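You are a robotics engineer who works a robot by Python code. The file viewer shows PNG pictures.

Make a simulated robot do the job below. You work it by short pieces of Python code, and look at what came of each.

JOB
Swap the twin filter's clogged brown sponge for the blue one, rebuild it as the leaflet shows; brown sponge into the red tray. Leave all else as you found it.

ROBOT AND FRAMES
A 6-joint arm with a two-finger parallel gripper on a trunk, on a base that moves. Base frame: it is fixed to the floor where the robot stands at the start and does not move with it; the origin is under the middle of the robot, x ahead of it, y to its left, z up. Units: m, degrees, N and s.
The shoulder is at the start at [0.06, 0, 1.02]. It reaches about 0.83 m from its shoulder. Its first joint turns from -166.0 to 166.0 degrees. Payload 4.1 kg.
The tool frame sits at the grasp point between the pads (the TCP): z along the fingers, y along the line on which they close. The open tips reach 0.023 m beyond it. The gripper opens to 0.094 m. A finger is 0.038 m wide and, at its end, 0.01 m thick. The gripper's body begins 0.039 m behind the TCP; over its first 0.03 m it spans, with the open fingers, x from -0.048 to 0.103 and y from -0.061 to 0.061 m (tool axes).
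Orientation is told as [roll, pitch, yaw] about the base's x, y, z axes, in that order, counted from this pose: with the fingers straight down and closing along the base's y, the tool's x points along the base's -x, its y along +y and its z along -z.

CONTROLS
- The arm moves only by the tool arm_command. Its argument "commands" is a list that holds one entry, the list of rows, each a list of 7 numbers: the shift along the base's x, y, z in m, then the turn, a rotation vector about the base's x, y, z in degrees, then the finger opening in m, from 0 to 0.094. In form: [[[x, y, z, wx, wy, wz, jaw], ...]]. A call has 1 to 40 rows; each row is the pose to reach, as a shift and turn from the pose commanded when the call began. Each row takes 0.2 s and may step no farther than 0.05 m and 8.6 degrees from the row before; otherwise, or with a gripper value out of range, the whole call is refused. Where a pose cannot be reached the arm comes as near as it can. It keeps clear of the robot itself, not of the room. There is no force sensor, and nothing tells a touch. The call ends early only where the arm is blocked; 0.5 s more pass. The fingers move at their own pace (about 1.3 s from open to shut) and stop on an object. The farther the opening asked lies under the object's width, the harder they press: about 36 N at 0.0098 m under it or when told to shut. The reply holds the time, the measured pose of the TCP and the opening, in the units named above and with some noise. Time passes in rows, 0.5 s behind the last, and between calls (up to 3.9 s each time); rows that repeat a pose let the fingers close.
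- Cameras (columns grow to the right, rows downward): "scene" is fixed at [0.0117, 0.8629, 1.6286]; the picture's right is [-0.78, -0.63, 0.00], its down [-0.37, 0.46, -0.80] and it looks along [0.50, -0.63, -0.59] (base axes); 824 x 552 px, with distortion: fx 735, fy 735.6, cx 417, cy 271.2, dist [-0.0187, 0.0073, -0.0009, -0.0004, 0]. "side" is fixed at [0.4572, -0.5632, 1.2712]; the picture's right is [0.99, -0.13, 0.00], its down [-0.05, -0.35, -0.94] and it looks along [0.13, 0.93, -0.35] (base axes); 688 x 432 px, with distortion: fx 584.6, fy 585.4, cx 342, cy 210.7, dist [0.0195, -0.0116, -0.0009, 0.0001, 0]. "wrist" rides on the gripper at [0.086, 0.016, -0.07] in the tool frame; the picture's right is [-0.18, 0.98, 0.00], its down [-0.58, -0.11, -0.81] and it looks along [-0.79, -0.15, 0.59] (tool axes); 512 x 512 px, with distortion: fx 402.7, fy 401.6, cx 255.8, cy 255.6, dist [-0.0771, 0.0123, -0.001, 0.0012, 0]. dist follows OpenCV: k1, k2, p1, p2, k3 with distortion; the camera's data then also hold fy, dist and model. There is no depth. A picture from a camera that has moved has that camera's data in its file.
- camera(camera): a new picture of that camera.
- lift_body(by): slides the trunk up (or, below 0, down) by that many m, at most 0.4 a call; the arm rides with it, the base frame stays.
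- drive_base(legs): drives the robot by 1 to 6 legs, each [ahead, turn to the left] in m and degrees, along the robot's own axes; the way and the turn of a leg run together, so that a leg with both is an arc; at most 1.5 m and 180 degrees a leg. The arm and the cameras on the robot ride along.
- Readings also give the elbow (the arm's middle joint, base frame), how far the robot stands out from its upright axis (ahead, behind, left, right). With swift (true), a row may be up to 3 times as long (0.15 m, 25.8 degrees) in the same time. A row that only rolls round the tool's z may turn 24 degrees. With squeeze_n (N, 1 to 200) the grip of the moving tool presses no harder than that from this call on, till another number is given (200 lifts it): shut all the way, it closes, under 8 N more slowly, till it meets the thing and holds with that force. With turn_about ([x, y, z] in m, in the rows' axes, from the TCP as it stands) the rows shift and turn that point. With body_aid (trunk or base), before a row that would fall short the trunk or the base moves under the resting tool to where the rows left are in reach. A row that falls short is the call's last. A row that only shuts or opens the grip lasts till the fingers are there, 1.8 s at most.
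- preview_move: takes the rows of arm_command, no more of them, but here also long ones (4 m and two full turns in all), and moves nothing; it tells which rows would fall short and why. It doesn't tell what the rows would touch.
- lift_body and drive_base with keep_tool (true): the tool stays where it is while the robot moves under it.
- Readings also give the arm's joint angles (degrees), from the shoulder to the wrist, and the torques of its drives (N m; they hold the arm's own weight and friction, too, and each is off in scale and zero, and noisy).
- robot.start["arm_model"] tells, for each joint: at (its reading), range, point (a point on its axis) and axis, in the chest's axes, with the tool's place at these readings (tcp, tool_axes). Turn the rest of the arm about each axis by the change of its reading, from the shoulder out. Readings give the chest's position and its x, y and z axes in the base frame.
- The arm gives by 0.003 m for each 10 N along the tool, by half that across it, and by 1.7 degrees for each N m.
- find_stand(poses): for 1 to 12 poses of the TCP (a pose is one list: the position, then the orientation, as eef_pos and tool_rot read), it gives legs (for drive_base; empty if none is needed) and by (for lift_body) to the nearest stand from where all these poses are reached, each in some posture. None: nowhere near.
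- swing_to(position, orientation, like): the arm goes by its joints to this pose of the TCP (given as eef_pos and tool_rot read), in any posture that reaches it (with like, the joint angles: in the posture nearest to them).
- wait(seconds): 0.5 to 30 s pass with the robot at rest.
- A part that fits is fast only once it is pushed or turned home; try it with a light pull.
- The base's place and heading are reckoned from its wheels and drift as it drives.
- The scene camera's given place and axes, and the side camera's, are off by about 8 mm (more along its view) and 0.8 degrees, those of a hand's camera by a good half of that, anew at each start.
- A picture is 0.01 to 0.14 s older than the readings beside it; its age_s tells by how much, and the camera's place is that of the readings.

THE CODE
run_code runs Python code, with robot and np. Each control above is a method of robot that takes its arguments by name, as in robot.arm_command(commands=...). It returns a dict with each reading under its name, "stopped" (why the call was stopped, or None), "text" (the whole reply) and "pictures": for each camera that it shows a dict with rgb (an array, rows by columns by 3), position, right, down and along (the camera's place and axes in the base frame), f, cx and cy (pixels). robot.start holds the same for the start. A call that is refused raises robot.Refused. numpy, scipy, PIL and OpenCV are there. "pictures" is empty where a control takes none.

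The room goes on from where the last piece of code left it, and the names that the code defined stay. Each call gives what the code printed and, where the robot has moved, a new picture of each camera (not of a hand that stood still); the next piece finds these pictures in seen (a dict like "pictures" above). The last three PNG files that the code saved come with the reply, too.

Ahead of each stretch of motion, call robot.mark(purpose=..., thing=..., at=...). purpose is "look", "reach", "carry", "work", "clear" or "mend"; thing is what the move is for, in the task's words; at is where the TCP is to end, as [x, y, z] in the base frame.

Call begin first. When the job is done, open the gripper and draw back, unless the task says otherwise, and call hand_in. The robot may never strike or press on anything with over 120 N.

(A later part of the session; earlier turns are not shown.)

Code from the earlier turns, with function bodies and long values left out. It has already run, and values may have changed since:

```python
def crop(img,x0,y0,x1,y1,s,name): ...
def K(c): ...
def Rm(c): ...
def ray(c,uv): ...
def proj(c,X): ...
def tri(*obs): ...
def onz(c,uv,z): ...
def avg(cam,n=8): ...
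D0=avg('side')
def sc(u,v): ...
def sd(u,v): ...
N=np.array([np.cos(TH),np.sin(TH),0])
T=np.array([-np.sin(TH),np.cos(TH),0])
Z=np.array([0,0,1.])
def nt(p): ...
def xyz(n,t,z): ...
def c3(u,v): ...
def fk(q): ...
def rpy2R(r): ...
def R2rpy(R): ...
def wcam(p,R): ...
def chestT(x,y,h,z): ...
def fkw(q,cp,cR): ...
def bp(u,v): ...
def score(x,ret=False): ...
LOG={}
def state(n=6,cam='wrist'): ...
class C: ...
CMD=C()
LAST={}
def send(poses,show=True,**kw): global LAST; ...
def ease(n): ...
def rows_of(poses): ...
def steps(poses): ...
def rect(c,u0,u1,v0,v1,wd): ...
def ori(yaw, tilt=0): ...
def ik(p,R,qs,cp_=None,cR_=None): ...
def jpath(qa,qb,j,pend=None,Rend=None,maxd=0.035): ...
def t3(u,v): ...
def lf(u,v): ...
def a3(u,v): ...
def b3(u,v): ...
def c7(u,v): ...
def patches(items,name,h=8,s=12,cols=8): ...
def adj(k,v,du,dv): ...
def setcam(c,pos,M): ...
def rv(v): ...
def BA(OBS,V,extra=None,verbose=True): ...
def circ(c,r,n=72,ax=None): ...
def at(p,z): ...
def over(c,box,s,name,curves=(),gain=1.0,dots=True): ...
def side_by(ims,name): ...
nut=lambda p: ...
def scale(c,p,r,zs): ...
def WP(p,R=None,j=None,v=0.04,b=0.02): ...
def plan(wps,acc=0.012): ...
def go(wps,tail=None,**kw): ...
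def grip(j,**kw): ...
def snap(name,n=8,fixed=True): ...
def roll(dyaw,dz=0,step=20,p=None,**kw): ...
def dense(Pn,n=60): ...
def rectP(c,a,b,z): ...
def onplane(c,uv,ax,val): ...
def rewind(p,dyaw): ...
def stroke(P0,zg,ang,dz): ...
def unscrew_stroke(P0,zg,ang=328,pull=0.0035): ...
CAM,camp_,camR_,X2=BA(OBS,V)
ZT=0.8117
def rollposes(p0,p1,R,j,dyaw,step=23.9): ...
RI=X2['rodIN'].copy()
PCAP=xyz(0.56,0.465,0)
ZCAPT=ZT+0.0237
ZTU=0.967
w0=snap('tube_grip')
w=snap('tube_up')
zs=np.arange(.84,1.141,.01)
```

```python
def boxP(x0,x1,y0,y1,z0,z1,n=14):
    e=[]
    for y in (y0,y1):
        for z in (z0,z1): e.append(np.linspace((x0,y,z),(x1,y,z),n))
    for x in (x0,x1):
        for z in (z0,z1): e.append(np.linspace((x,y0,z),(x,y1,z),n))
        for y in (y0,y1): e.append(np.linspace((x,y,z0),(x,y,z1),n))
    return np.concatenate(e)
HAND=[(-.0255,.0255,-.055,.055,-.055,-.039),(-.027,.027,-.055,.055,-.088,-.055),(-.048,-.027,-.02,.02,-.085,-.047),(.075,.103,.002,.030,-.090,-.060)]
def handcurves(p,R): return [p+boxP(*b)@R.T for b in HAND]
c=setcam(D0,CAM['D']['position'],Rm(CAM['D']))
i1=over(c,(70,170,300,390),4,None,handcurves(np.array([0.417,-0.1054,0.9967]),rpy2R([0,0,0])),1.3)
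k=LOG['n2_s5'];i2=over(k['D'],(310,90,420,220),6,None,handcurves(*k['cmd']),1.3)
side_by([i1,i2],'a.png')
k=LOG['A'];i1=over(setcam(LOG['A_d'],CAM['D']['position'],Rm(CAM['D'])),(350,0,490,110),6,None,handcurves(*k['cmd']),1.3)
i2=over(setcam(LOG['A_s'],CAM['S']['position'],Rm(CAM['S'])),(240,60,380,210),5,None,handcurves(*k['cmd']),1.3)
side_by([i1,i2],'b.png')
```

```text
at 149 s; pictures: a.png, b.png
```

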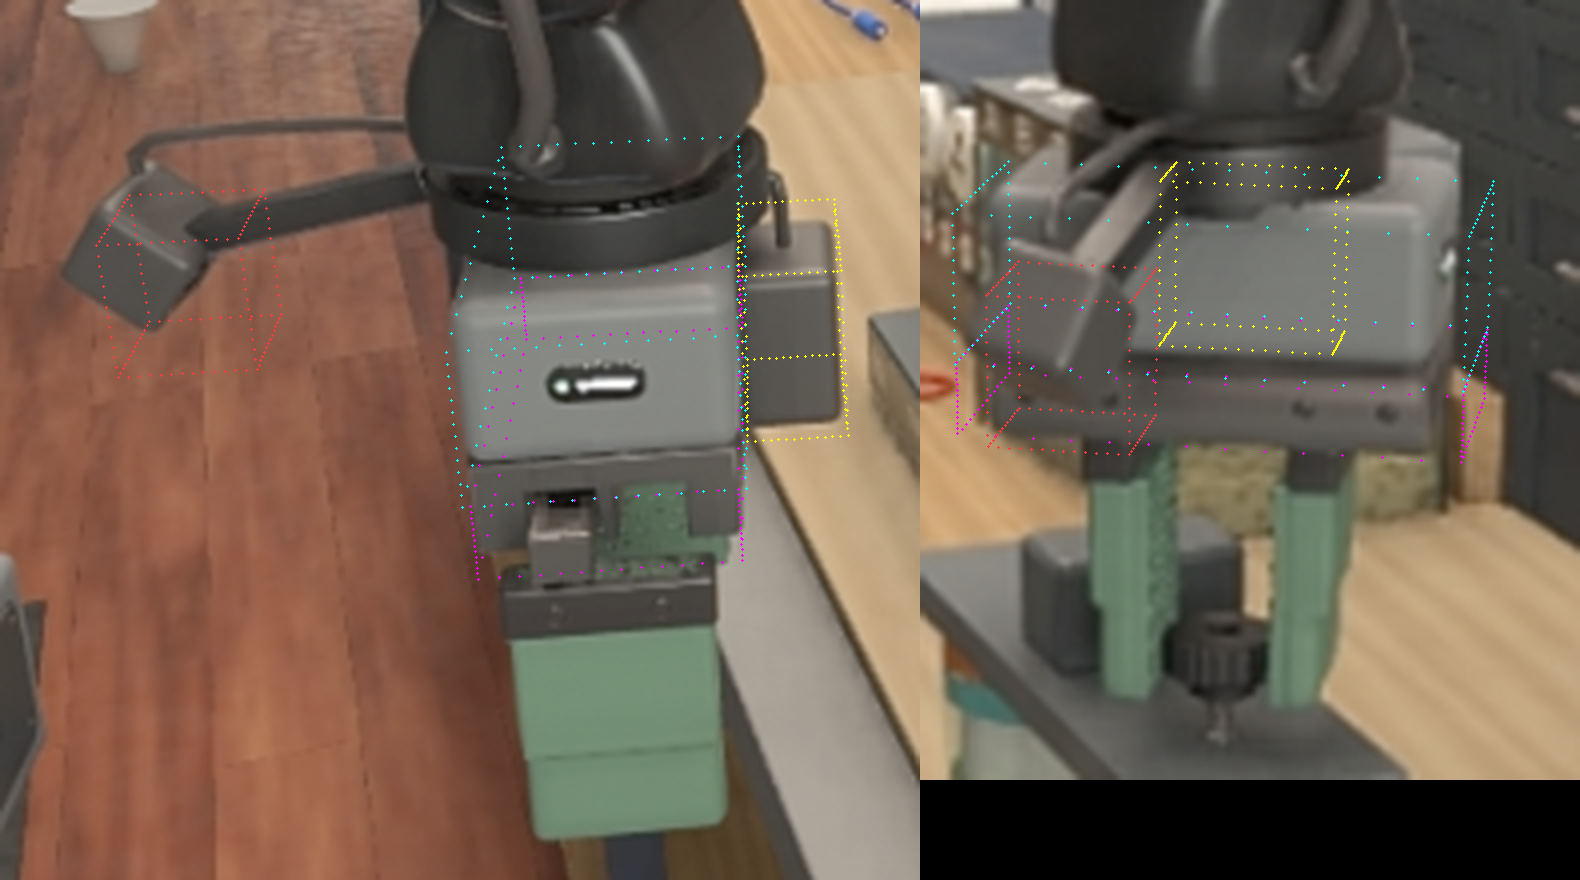

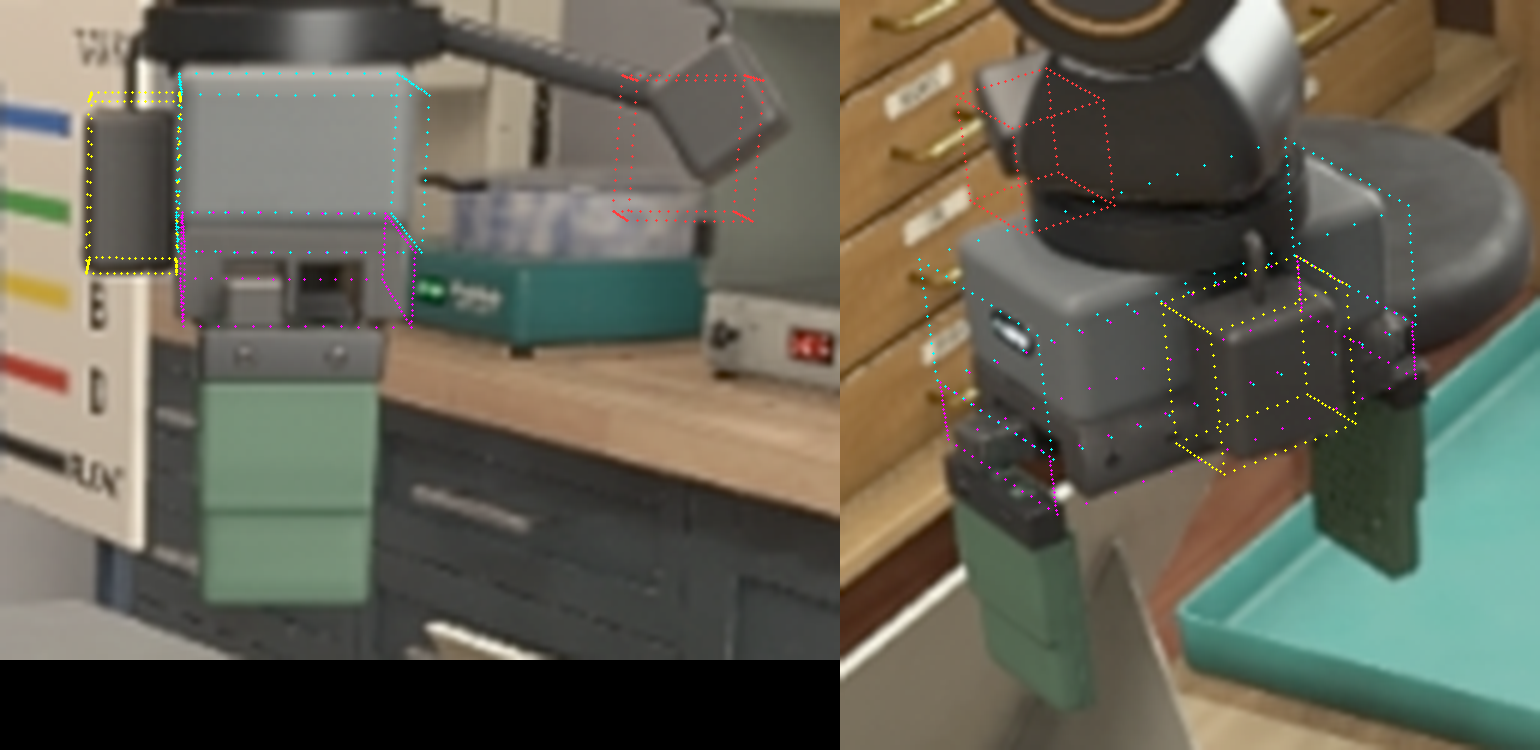

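```python
cp=np.array(LAST['chest position']);cR=np.array(LAST['chest axes']).T;print(cp,LAST['trunk travel left (down, up)'])
cp=np.array([0.1700,0.0208,1.1555])
PH=50;DH=0.0054
def dirv(yaw): return N*np.cos(np.radians(yaw))+T*np.sin(np.radians(yaw))
def slant(axis,ztip,yaw): return at(axis,ztip+0.0287)-DH*dirv(yaw),ori(yaw,PH)
BL=X2['blue'].copy()
PTU=xyz(0.645,0.415,0);PST=xyz(0.555,0.31,0);PWH=xyz(0.65,0.305,0)
print('tray',[nt(onz(CAM['S'],uv,0.841)) for uv in [(459,236),(511,249),(486,290),(431,271)]])
TR=xyz(0.575,-0.18,0)
def ikbest(p,R,cp_):
    best=None
    for s5 in (-70,0.1,70):
        q,e=ik(p,R,np.array([-20,20,0,110,s5,40,-s5]),cp_)
        if q[5]<0: q[4]+=180;q[5]*=-1;q[6]+=180
        q=(q+180)%360-180
        if best is None or e<best[1]-1e-6: best=(q,e)
    return best
for zs_ in (0.86,0.92,0.98,1.155):
    c_=np.array([cp[0],cp[1],zs_]);print('shoulder',zs_)
    for nm,(p,R) in {'brown y0':slant(RI,.862,0),'top y0':slant(RI,1.03,0),'brown y20':slant(RI,.862,20),'top y20':slant(RI,1.03,20),'park y0':slant(PST,.813,0),'park y15':slant(PST,.813,15),'tray y0':slant(TR,.83,0),'tray y-10':slant(TR,.83,-10),'blue':slant(BL,.827,85),'blue up':slant(BL,1.03,85),'tube up':(at(RI,1.135),ori(0)),'tube park':(at(PTU,.93),ori(10)),'white park':(at(PWH,.84),ori(0))}.items():
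        q,e=ikbest(p,R,c_);print('  ',nm,np.round(np.delete(q,2)),round(e,4))
```

```text
[0.1688 0.0211 1.1557] [-0.586, 0.004]
tray [array([ 0.6173, -0.2389,  0.841 ]), array([ 0.5146, -0.2396,  0.841 ]), array([ 0.5156, -0.1084,  0.841 ]), array([ 0.6226, -0.1184,  0.841 ])]
shoulder 0.86
   brown y0 [-34.  -7. 134. -71.  27.  93.] 0.0
   top y0 [-34. -16. 112. -37.  46.  51.] 0.0
   brown y20 [-25. -10. 137. -42.   5.  45.] 0.0
   top y20 [-25. -19. 114.  -6.  35.   8.] 0.0
   park y0 [-61.  13. 119. -72.  45. 114.] 0.0
   park y15 [-57.   9. 125. -82.  31. 111.] 0.0
   tray y0 [  38.   -9.  142.   82.   28. -108.] 0.0
   tray y-10 [  33.  -12.  144.   90.   18. -106.] 0.0
   blue [   3.   30.   91.   55.   69. -113.] 0.0
   blue up [  3.  24.  65.  50.  89. -88.] 0.0
   tube up [-23.  15.  53.   0. 112.  23.] 0.0
   tube park [-46.  56.  23.   0. 101.  36.] 0.0
   white park [-38.  34.  77.   0.  70.  38.] 0.0
shoulder 0.92
   brown y0 [-34.   0. 138. -96.  26. 120.] 0.0
   top y0 [-34. -15. 121. -44.  38.  61.] 0.0
   brown y20 [ -25.   -2.  141. -157.    9.  161.] 0.0
   top y20 [-25. -18. 124.  -9.  25.  11.] 0.0
   park y0 [-61.  21. 122. -82.  43. 128.] 0.0
   park y15 [ -57.   17.  128. -100.   32.  132.] 0.0
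   tray y0 [  38.    1.  145.  107.   29. -136.] 0.0
   tray y-10 [  33.   -1.  148.  127.   22. -145.] 0.0
   blue [   3.   36.   93.   58.   65. -121.] 0.0
   blue up [  3.  24.  76.  51.  82. -96.] 0.0
   tube up [-23.   9.  71.   0.  99.  23.] 0.0
   tube park [-46.  50.  43.   0.  86.  36.] 0.0
   white park [-38.  37.  81.   0.  61.  38.] 0.0
shoulder 0.98
   brown y0 [ -34.   10.  140. -119.   29.  146.] 0.0
   top y0 [-34. -12. 129. -56.  31.  76.] 0.0
   brown y20 [ -25.    8.  143. -170.   22.  174.] 0.0
   top y20 [-25. -15. 131. -15.  14.  18.] 0.0
   park y0 [-61.  30. 122. -92.  42. 141.] 0.0
   park y15 [ -57.   26.  128. -114.   34.  149.] 0.0
   tray y0 [  38.   13.  146.  126.   36. -158.] 0.0
   tray y-10 [  33.   12.  149.  146.   33. -166.] 0.0
   blue [   3.   42.   94.   61.   61. -128.] 0.0
   blue up [   3.   25.   84.   52.   76. -103.] 0.0
   tube up [-23.   7.  84.   0.  88.  23.] 0.0
   tube park [-46.  51.  52.   0.  77.  36.] 0.0
   white park [-38.  43.  83.   0.  54.  38.] 0.0
shoulder 1.155
   brown y0 [ -34.   47.  133. -146.   50. -180.] 0.0
   top y0 [ -34.   12.  140. -121.   30.  148.] 0.0
   brown y20 [ -25.   47.  136. -176.   53. -180.] 0.0
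   top y20 [ -25.   10.  143. -171.   23.  175.] 0.0
   park y0 [ -61.   60.  111. -111.   46.  168.] 0.0
   park y15 [ -57.   58.  117. -135.   46.  175.] 0.0
   tray y0 [ 38.  54. 135. 146.  57. 174.] 0.0
   tray y-10 [ 33.  54. 137. 160.  60. 175.] 0.0
   blue [   3.   67.   84.   69.   55. -143.] 0.0
   blue up [   3.   39.   94.   59.   63. -124.] 0.0
   tube up [-23.  13. 108.   0.  60.  23.] 0.0
   tube park [-46.  65.  58.   0.  58.  36.] 0.0
   white park [-38.  64.  78.   0.  38.  38.] 0.0
at 149 s; pictures: none, as the robot has not moved
```

```python
ZTUT=ZT+0.1178
ps=plan([WP(xyz(0.635,0.36,1.12),ori(8),b=0.06),WP(at(PTU,1.03),ori(10),b=0.03),WP(at(PTU,0.95),v=0.025,b=0.005),WP(at(PTU,ZTUT+0.002),v=0.006)])
print(robot.preview_move(commands=[rows_of(ps)])['text'])
send(ps);w=snap('tube_low')
over(w['S'],(180,380,340,552),6,'a.png',[circ(at(PTU,ZT),.029)],1.2)
```

```text
every row is in reach
t 152.6 ntz [0.6452 0.4153 0.9316] err mm [0.2 0.3 0.1] rot [0.3, -0.1, 24.0] open 0.0584 q [-46.2, 64.5, 0.0, 57.6, 0.2, 57.6, 36.1] tq [0.33, -23.05, 0.02, -7.41, 0.07, 0.01, -0.03]
at 153 s; pictures: scene, wrist, side, a.png
```

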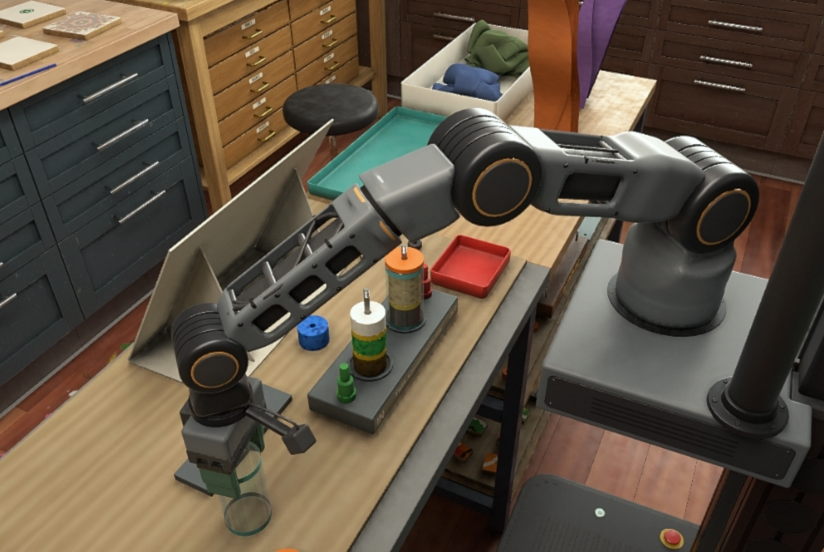

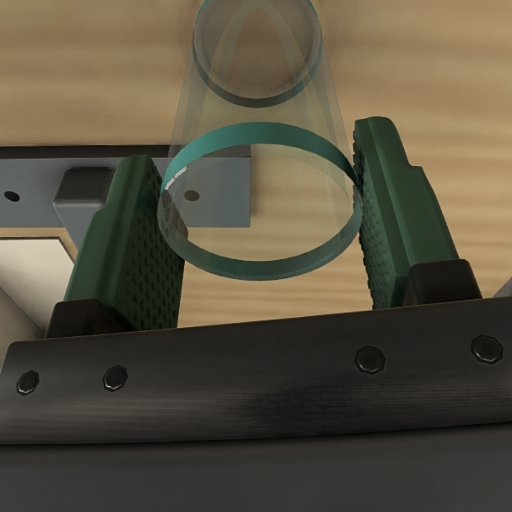

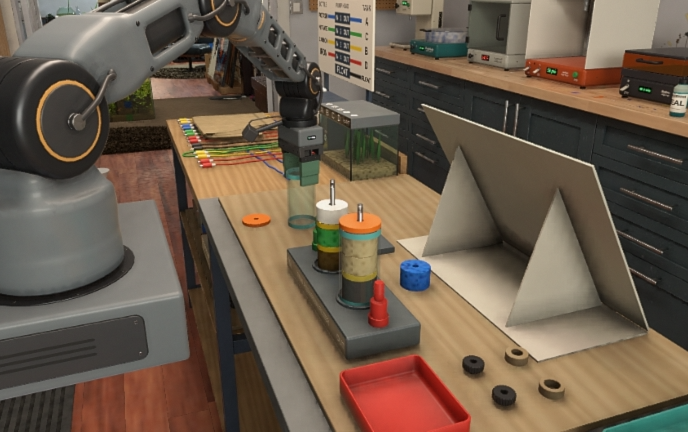

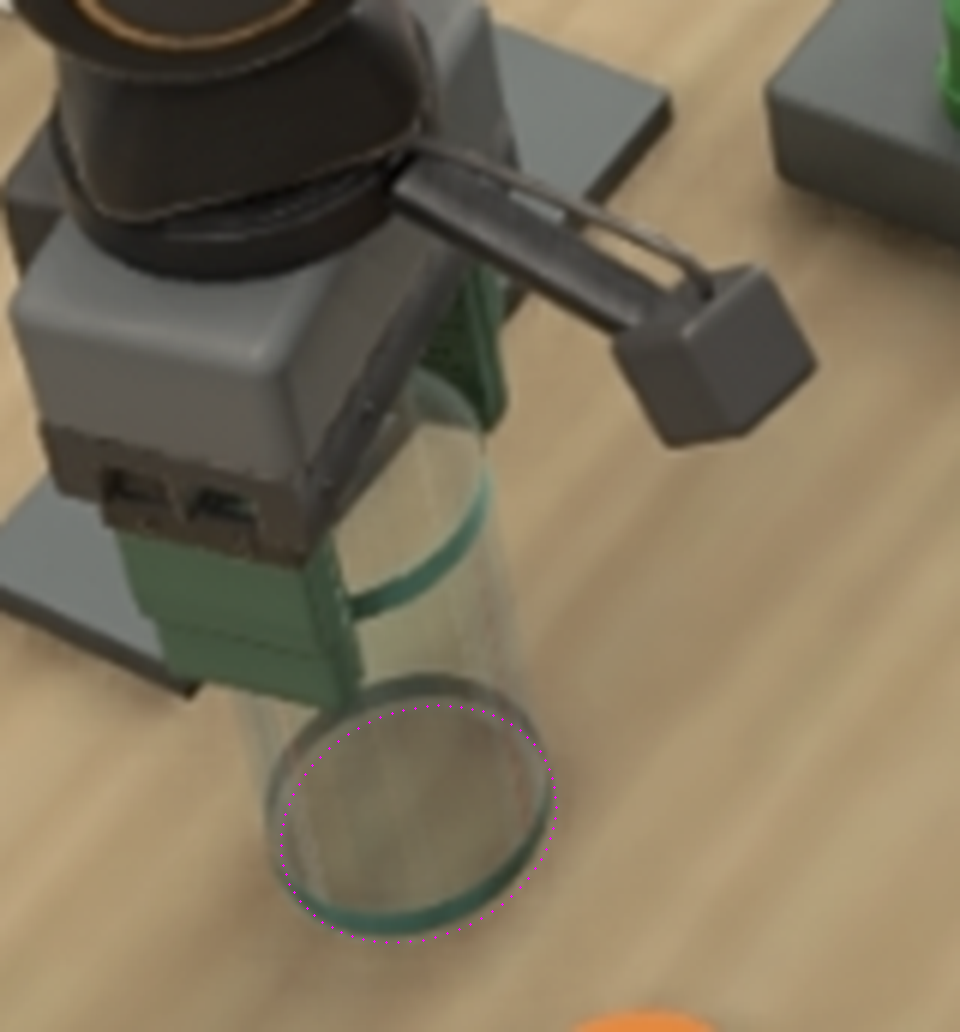

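```python
ZTUT=ZT+0.1172
go([WP(at(PTU,ZTUT),v=0.002)],tail=0.076)
w=snap('tube_down',fixed=False)
ZWH=0.9645
robot.mark(purpose='reach',thing='white pad',at=list(at(RI,ZWH)))
go([WP(at(PTU,1.0),v=0.03,b=0.025),WP(xyz(0.63,0.33,1.06),ori(5),b=0.05),WP(at(RI,1.06),ori(0),0.07,b=0.02),WP(at(RI,1.02),v=0.03,b=0.003),WP(at(RI,ZWH),None,0.066,v=0.015)])
w=snap('wh_pre')
side_by([over(LOG[k],(100,0,420,320),2,None,[],1.3) for k in ('tube_low','tube_down')],'a.png')
def arc(p,r,z): return circ(at(p,z),r)[::1]
over(w,(110,0,420,330),4,'b.png',[circ(RI,.003,24),arc(RI,.025,.9545),arc(RI,.025,.9325),arc(RI,.025,.9235),arc(RI,.025,.8925),arc(RI,.025,.8835)],1.2)
```

```text
t 153.7 ntz [0.6449 0.4132 0.9293] err mm [-0.1 -1.8  0.4] rot [0.3, -0.1, 24.0] open 0.0767 q [-46.2, 64.7, 0.0, 57.9, 0.2, 57.2, 36.2] tq [0.64, -22.3, -0.03, -7.16, 0.02, -0.08, -0.01]
t 157.5 ntz [0.6091 0.1404 0.9648] err mm [-1.2 -0.6  0.3] rot [-0.2, -0.2, 14.0] open 0.0665 q [-23.2, 31.9, 0.0, 114.4, -0.3, 33.7, 23.5] tq [0.08, -15.52, -0.09, -5.23, 0.04, 0.01, -0.04]
at 158 s; pictures: scene, wrist, side, a.png, b.png
```

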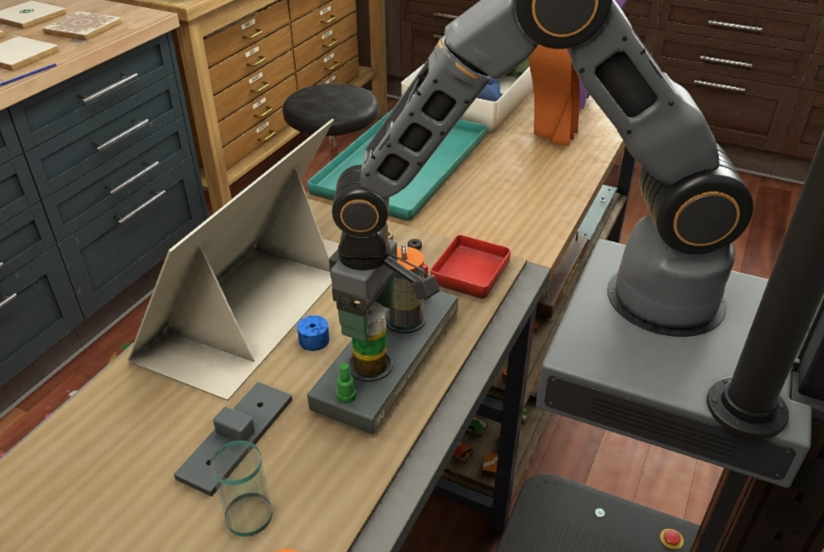

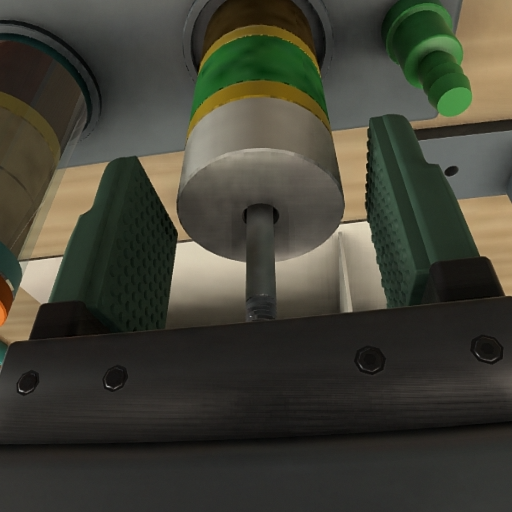

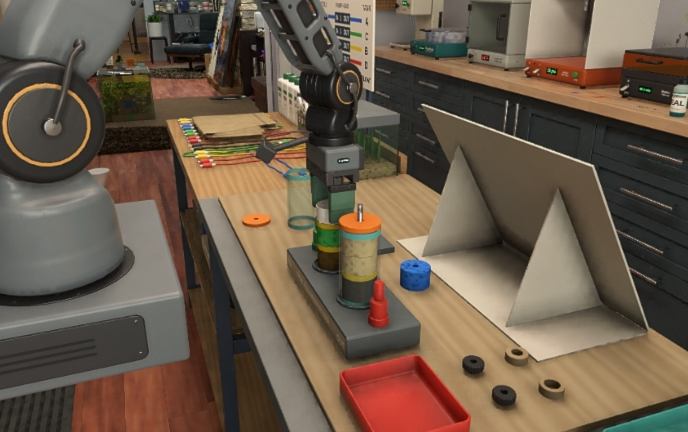

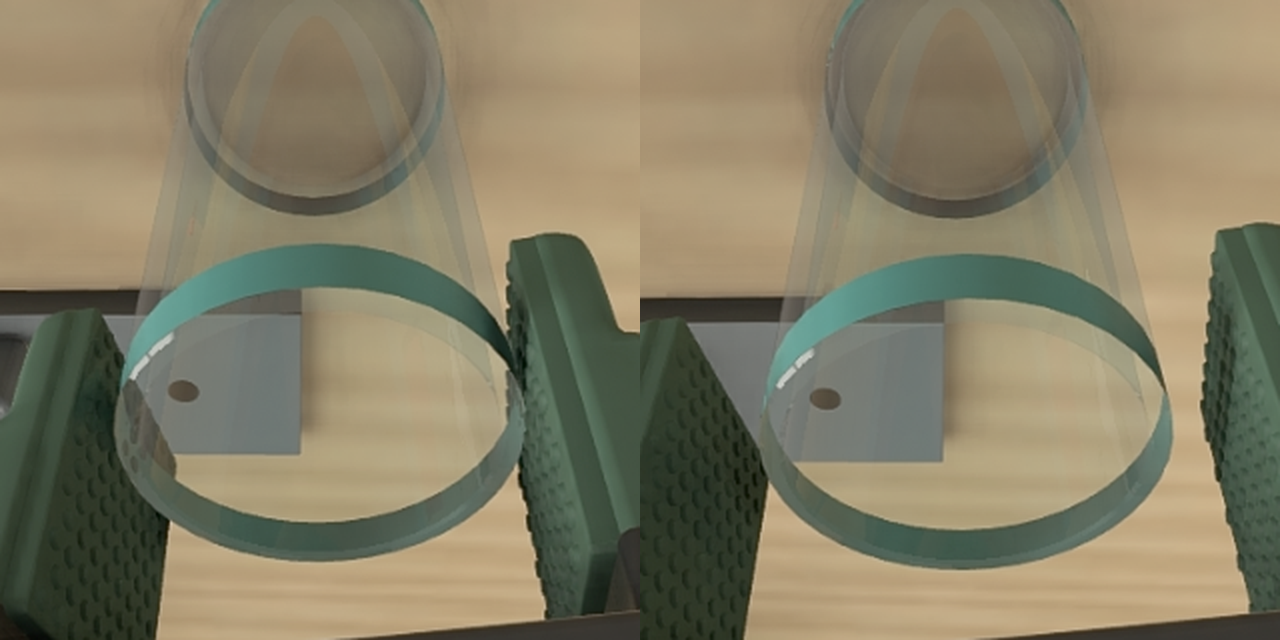

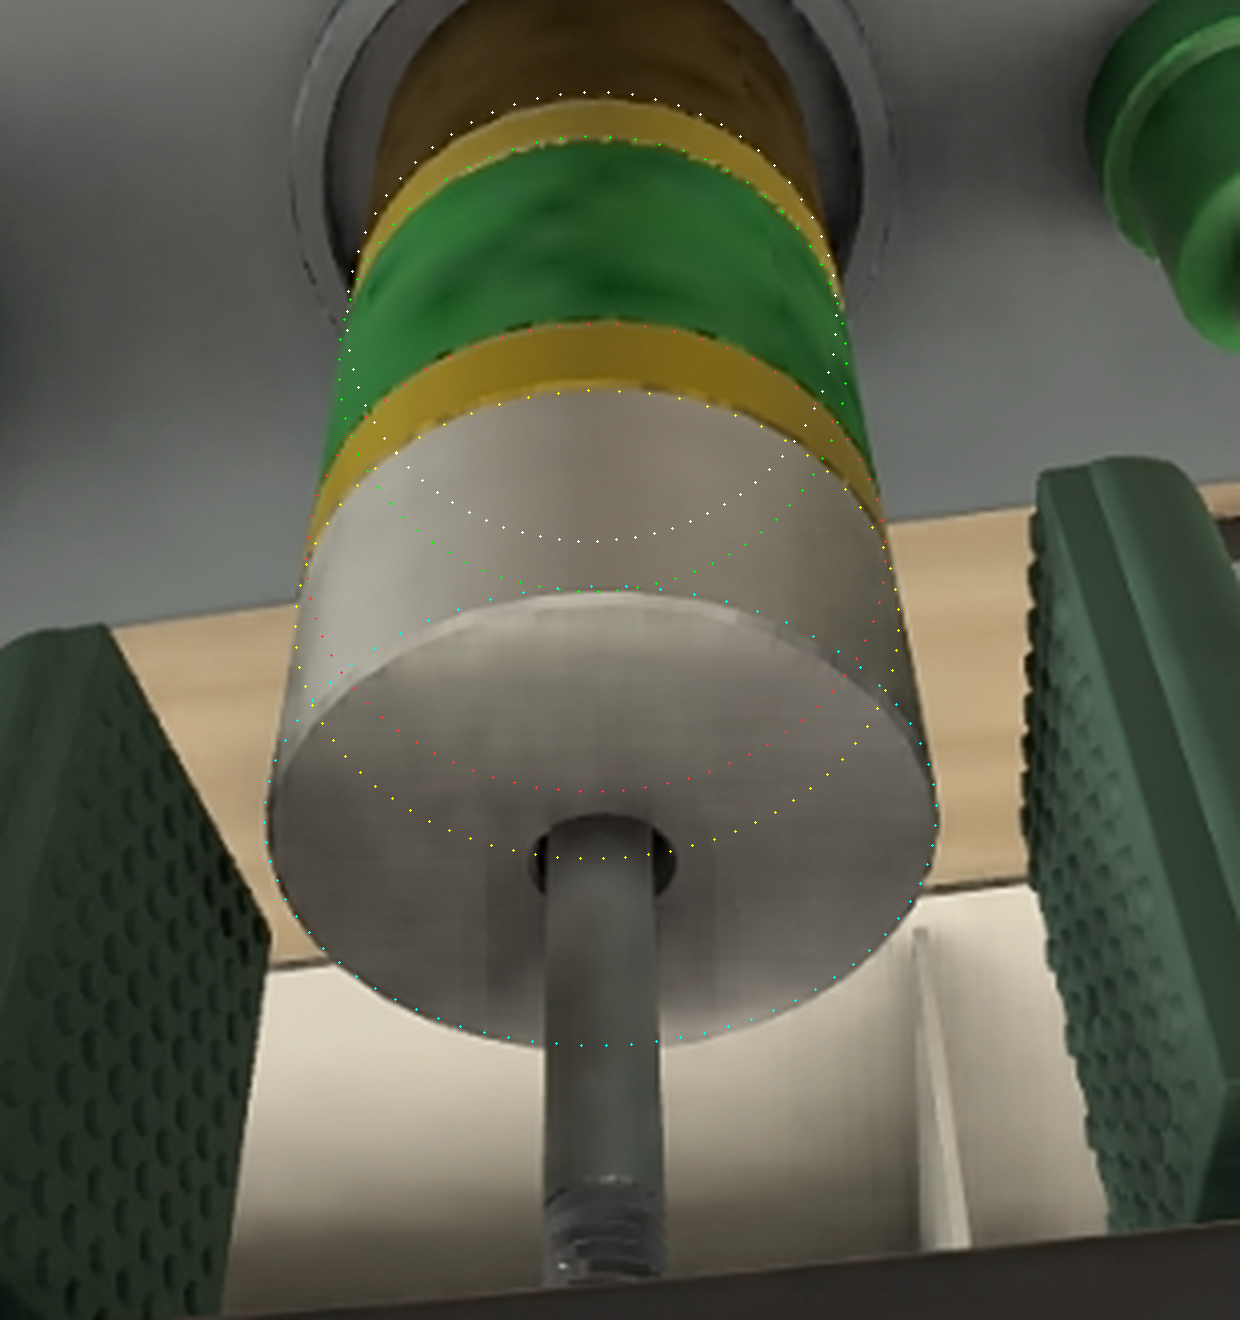

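```python
grip(0.0,squeeze_n=15)
w0=snap('wh_grip',fixed=False)
ZWHT=ZT+0.0322
robot.mark(purpose='carry',thing='white pad',at=list(at(PWH,ZWHT)))
go([WP(at(RI,1.04),v=0.012)])
w=snap('wh_up')
side_by([over(k,(130,0,400,330),2,None,[],1.3) for k in (w0,w)]+[over(w['D'],(305,140,375,290),5,None,[],1.2)],'a.png')
```

```text
t 159.5 ntz [0.6097 0.1404 0.965 ] err mm [-0.5 -0.6  0.5] rot [0.0, 0.0, 14.0] open 0.0491 q [-23.0, 31.8, 0.0, 114.4, 0.1, 33.9, 23.0] tq [-0.12, -14.84, -0.14, -5.27, 0.07, -0.06, 0.0]
t 161.3 ntz [0.6094 0.1413 1.0404] err mm [-0.8  0.3  0.4] rot [-0.1, -0.1, 14.0] open 0.0491 q [-23.2, 21.9, 0.0, 113.3, -0.1, 44.7, 23.2] tq [0.18, -13.66, 0.17, -6.66, 0.05, 0.07, 0.01]
at 161 s; pictures: scene, wrist, side, a.png
```

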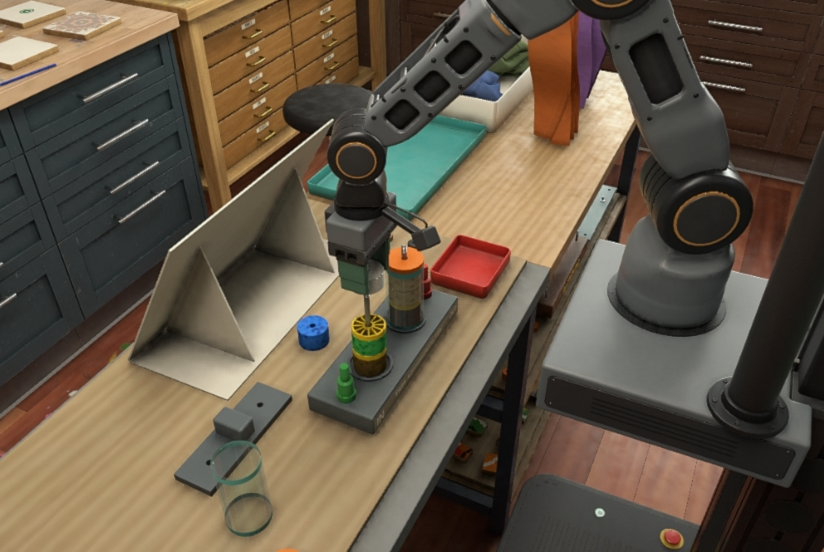

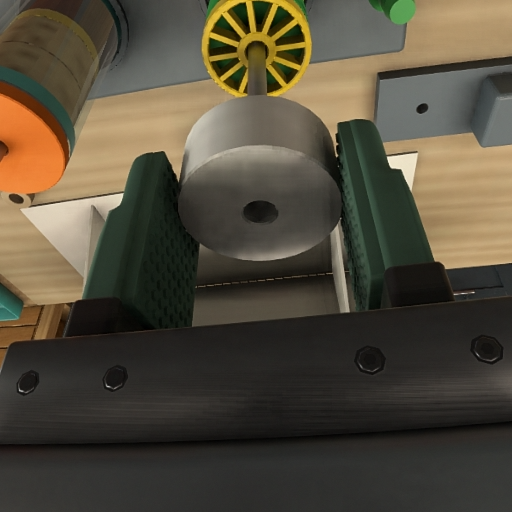

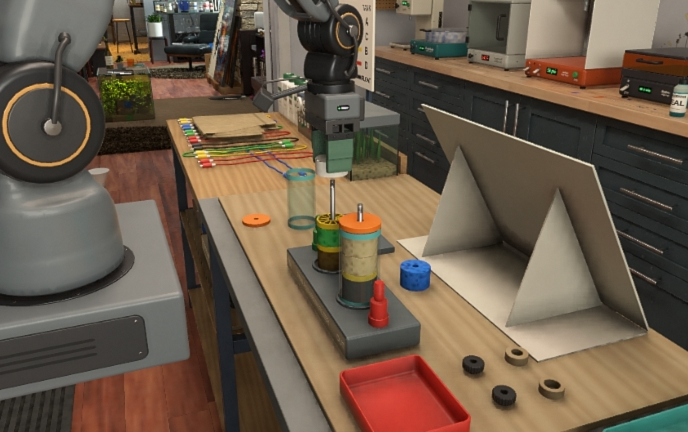

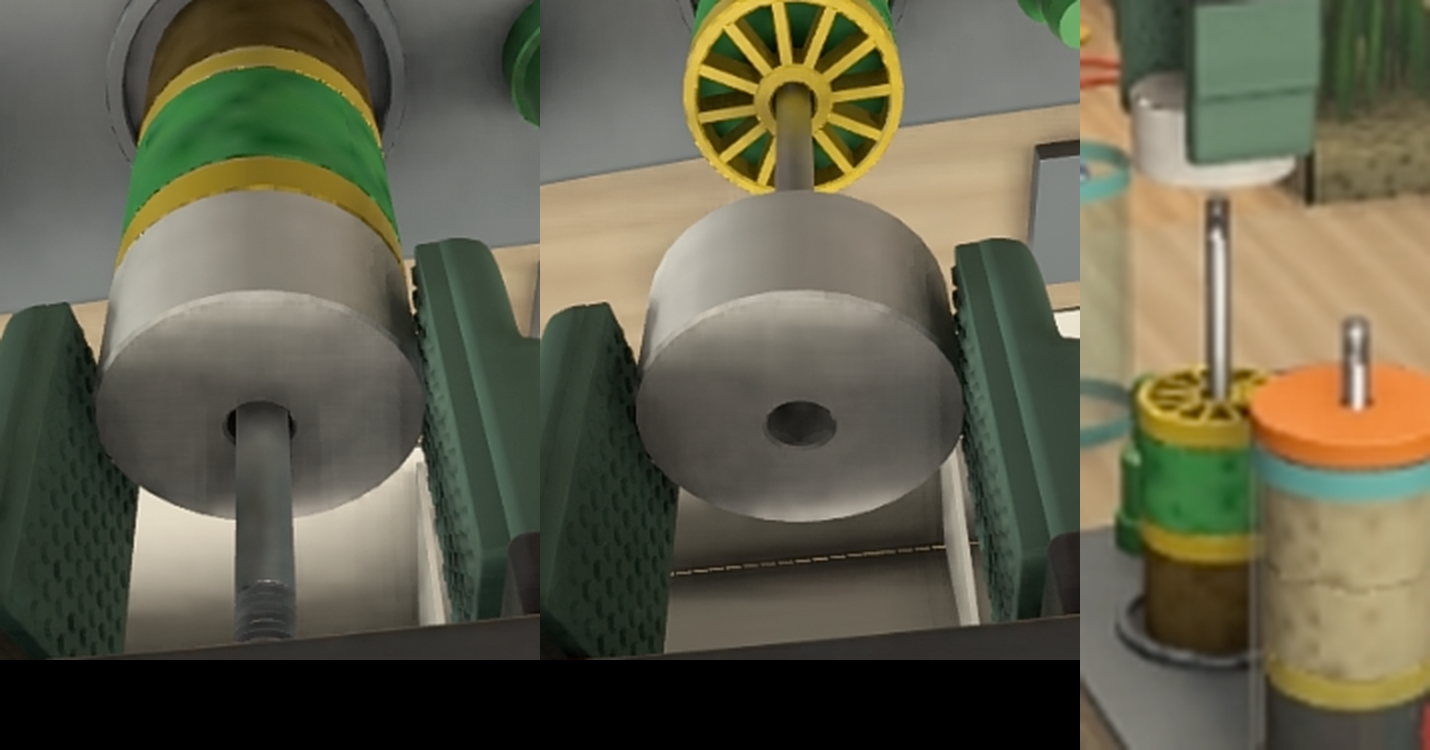

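```python
go([WP(at(RI,1.05),b=0.008),WP(xyz(0.645,0.29,1.04),b=0.04),WP(at(PWH,0.95),b=0.03),WP(at(PWH,0.862),v=0.03,b=0.005),WP(at(PWH,ZWHT),v=0.006)],tail=0.066)
w=snap('wh_down',fixed=False)
robot.mark(purpose='reach',thing='grids and green sponge',at=list(slant(RI,.886,0)[0]))
go([WP(at(PWH,0.93),b=0.03),WP(xyz(0.60,0.26,1.04),None,0.07)])
r=robot.lift_body(by=-0.275,keep_tool=True);print(r['text']);LAST=r
print(nt(np.array(r['eef_pos'])),nt(CMD.p))
side_by([over(LOG[k],(130,0,400,330),2,None,[],1.3) for k in ('wh_up','wh_down')],'a.png')
```

```text
t 165.0 ntz [0.6506 0.3039 0.8447] err mm [ 0.6 -1.1  0.8] rot [-0.1, 0.0, 14.0] open 0.0658 q [-37.8, 63.5, 0.0, 78.2, -0.1, 38.4, 37.9] tq [0.28, -20.81, 0.0, -5.5, 0.06, -0.08, -0.06]
t 167.6 ntz [0.5991 0.2588 1.0414] err mm [-0.9 -1.2  1.4] rot [0.0, 0.0, 14.1] open 0.0699 q [-37.2, 29.3, 0.0, 101.3, 0.0, 49.4, 37.1] tq [-0.28, -16.33, -0.21, -6.71, 0.06, -0.08, 0.05]
time: 172.1
eef_pos: [0.5182, 0.3964, 1.0417]
tool_rot: [0.0, 0.0, 14.1]
opening: 0.0699
joint angles: [-37.2, 17.6, 0.0, 69.9, 0.0, 92.5, 37.2]
joint torques: [0.39, -14.22, -0.11, -7.62, 0.05, -0.06, -0.02]
elbow: [0.3102, 0.1367, 1.1675]
trunk travel left (down, up): [-0.311, 0.279]
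robot x, y, heading: [0.1691, 0.0215, 14.1]
stands out: [0.481, 0.264, 0.333, 0.268]
chest position: [0.1695, 0.0198, 0.8816]
chest axes: [[0.9702, 0.2423, 0.0], [-0.2423, 0.9702, -0.0001], [-0.0001, 0.0001, 1.0]]
[0.5987 0.2593 1.0417] [0.6  0.26 1.04]
at 172 s; pictures: scene, wrist, side, a.png
```

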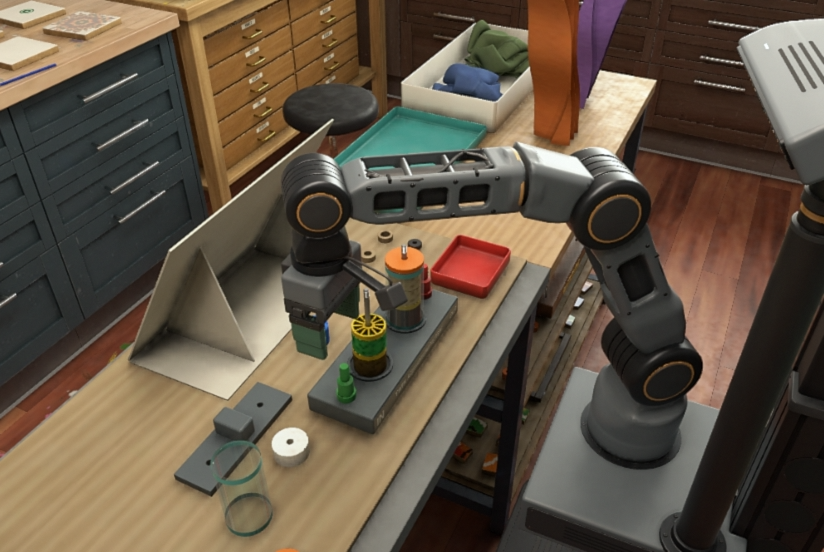

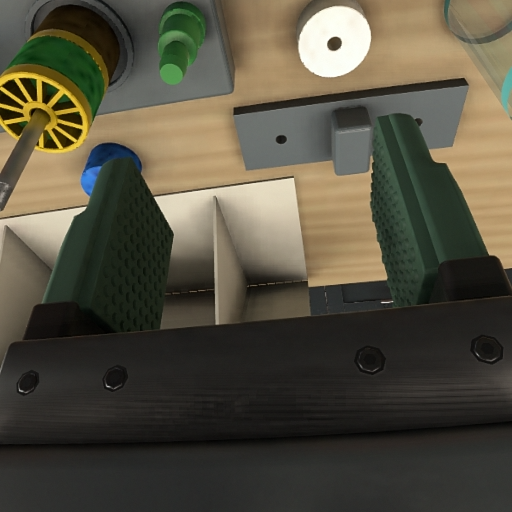

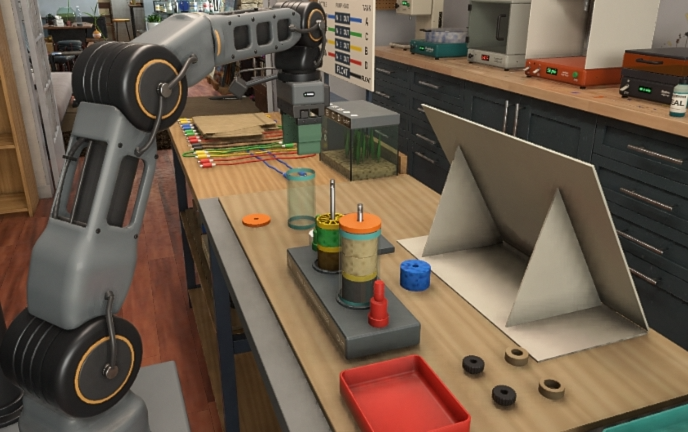

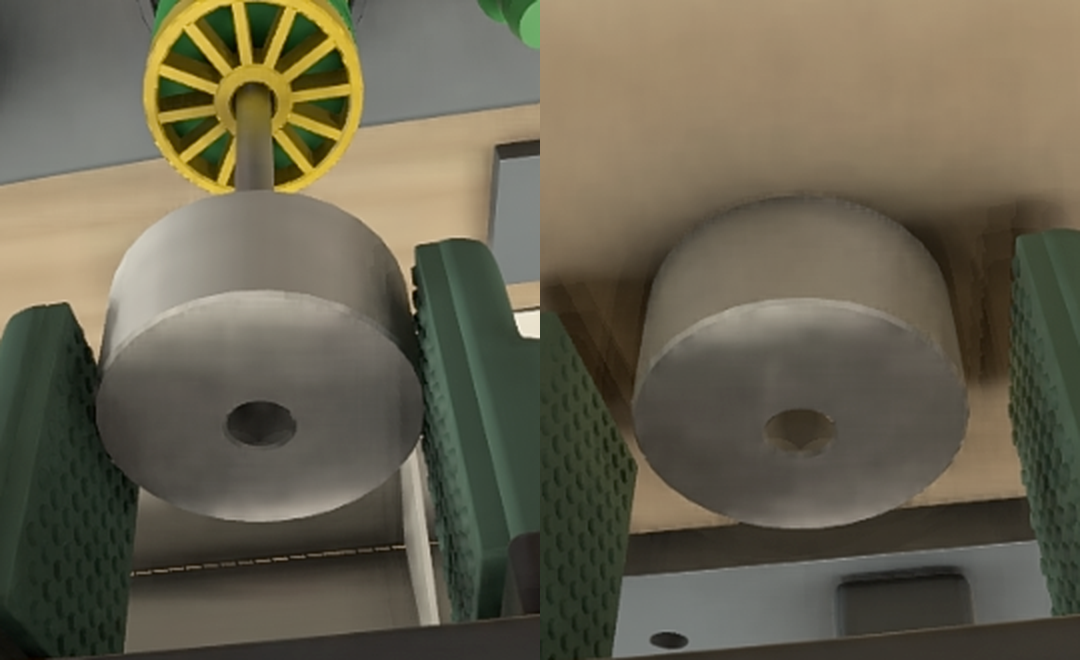

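```python
cp=np.array([0.1698,0.0205,0.881])
w=snap('low0')
patches([(k,w['rgb'],proj(w,X2[k])[0]) for k in ['green','gusL','footL','baseINfar','rodIN']],'a.png',h=10,s=12,cols=5)
def simq(ps,q=None):
    q=np.array(LAST['joint angles']) if q is None else q;Q=[q]
    for p,R,j in ps:
        q,e=ik(p,R,q);Q.append(q)
        if e>1e-4: print('unreach',e)
    Q=np.array(Q);print('rows',len(ps),'min',Q.min(0).round(),'max',Q.max(0).round(),'step',np.abs(np.diff(Q,axis=0)).max(0).round(1));return Q
pS,RS=slant(RI,0.8858,0)
wps=[WP(xyz(0.555,0.17,1.01),ori(0,35),0.072,b=0.03),WP(pS-0.055*N+0.02*Z,RS,b=0.01),WP(pS-0.04*N+0.008*Z,v=0.02)]
ps=plan(wps);Q=simq(ps);print(robot.preview_move(commands=[rows_of(ps)])['text'])
for (p,R,j),q in zip(ps,Q[1:]): print(nt(p),'cam',nt(p+R@[.111,.016,-.081]),'tip',nt(p+R@[-.019,-.04,.023]),q.round())
```

```text
rows 10 min [-41. -18.   0.  70. -67.  32.  37.] max [-37.  18.   0. 138.   0.  92.  91.] step [ 1.1  6.8  0.  11.2 15.3  9.7 15.4]
every row is in reach
[0.5974 0.2548 1.0383] cam [0.4836 0.2708 1.1153] tip [0.6172 0.2148 1.016 ] [-37.  16.   0.  73.  -1.  90.  37.]
[0.592  0.244  1.0347] cam [0.4729 0.26   1.1032] tip [0.6134 0.204  1.0139] [-38.  11.   0.  80.  -4.  84.  38.]
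[0.5838 0.2277 1.0292] cam [0.4579 0.2437 1.0841] tip [0.6074 0.1877 1.0109] [-38.   5.   0.  89.  -8.  76.  39.]
[0.5743 0.2086 1.0229] cam [0.4423 0.2246 1.061 ] tip [0.6    0.1686 1.0077] [-39.  -2.   0.  99. -13.  68.  42.]
[0.5649 0.1897 1.0162] cam [0.4291 0.2057 1.037 ] tip [0.5924 0.1497 1.0046] [-40.  -8.   0. 108. -20.  60.  47.]
[0.5579 0.1741 1.0055] cam [0.4205 0.1901 1.0086] tip [0.5866 0.1341 0.9974] [-41. -13.   0. 117. -28.  52.  53.]
[0.5525 0.1562 0.9741] cam [0.4159 0.1722 0.9596] tip [0.5821 0.1162 0.9697] [-41. -17.   0. 128. -40.  43.  65.]
[0.5505 0.1451 0.9451] cam [0.416  0.1611 0.9171] tip [0.5804 0.1051 0.9438] [-41. -18.   0. 136. -56.  36.  80.]
[0.5574 0.141  0.9284] cam [0.424  0.157  0.8955] tip [0.5873 0.101  0.9282] [-40. -16.   0. 138. -65.  33.  89.]
[0.5648 0.141  0.9225] cam [0.4314 0.157  0.8895] tip [0.5947 0.101  0.9223] [-39. -15.   0. 138. -67.  32.  91.]
at 172 s; pictures: scene, wrist, side, a.png
```

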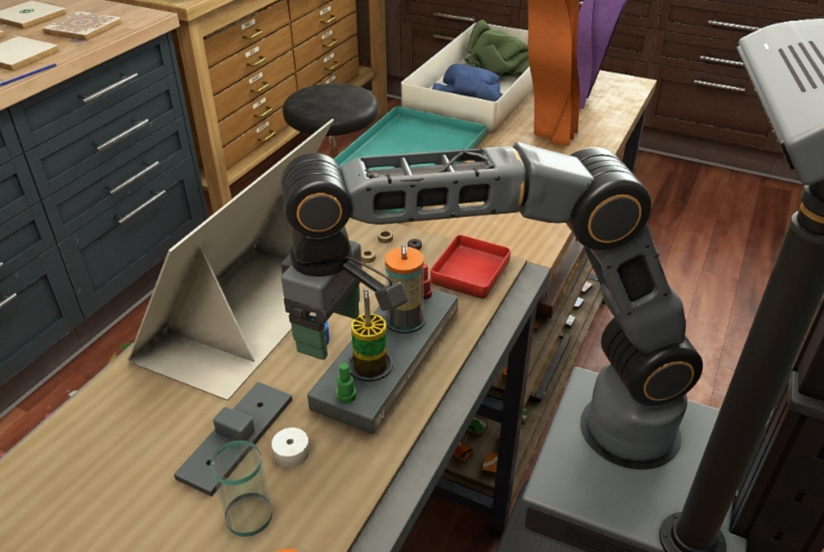

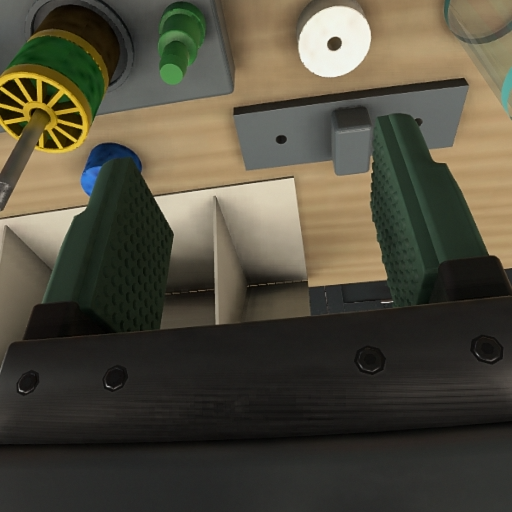

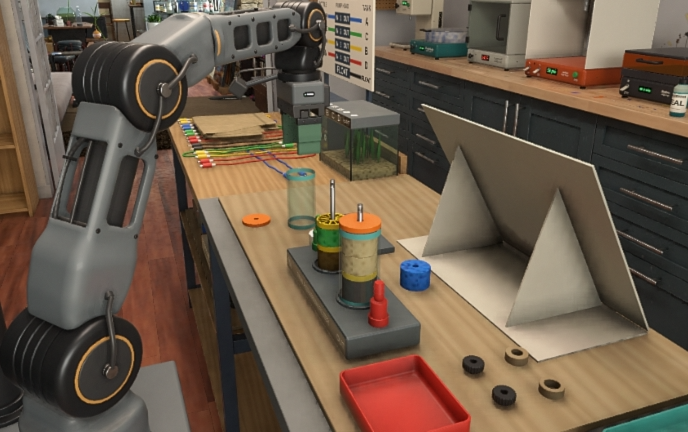

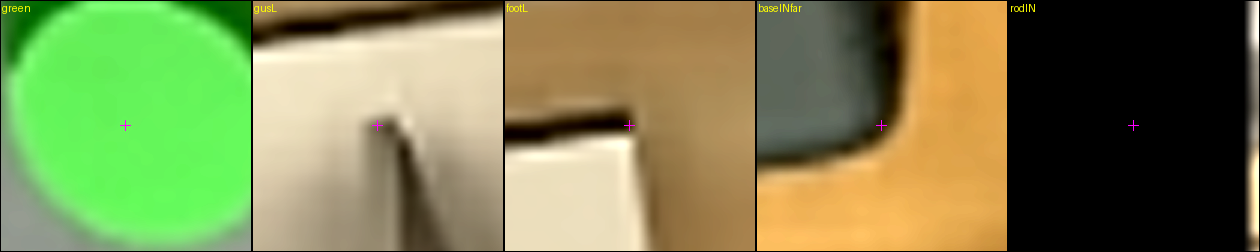

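```python
wps=[WP(xyz(0.535,0.185,1.02),ori(0,30),0.07,b=0.03),WP(pS-0.06*N+0.025*Z,RS,0.066,b=0.015),WP(pS-0.03*N+0.004*Z,v=0.015)]
ps=plan(wps);Q=simq(ps);send(ps)
w=snap('st_pre')
LZ=[.8845,.8925,.924,.9325]
over(w,(100,60,420,330),4,'a.png',[arc(RI,.025,z) for z in LZ]+[np.array([at(RI+s*.004*T,z) for s in (-1,1) for z in np.arange(.935,.997,.004)])],1.3)
over(w['D'],(200,150,400,320),6,'b.png',handcurves(CMD.p,CMD.R),1.2)
```

```text
rows 12 min [-43. -19.   0.  70. -68.  30.  37.] max [-37.  18.   0. 138.   0.  92.  92.] step [ 1.7  7.3  0.   9.9 12.4  9.2 11.6]
t 175.0 ntz [0.5739 0.1409 0.9191] err mm [-0.9 -0.1  0.6] rot [-0.2, -49.7, 14.0] open 0.0659 q [-37.7, -12.7, 0.0, 137.1, -67.5, 30.5, 90.9] tq [-0.39, -6.65, -0.13, -7.83, -0.4, 0.1, 0.02]
at 175 s; pictures: scene, wrist, side, a.png, b.png
```

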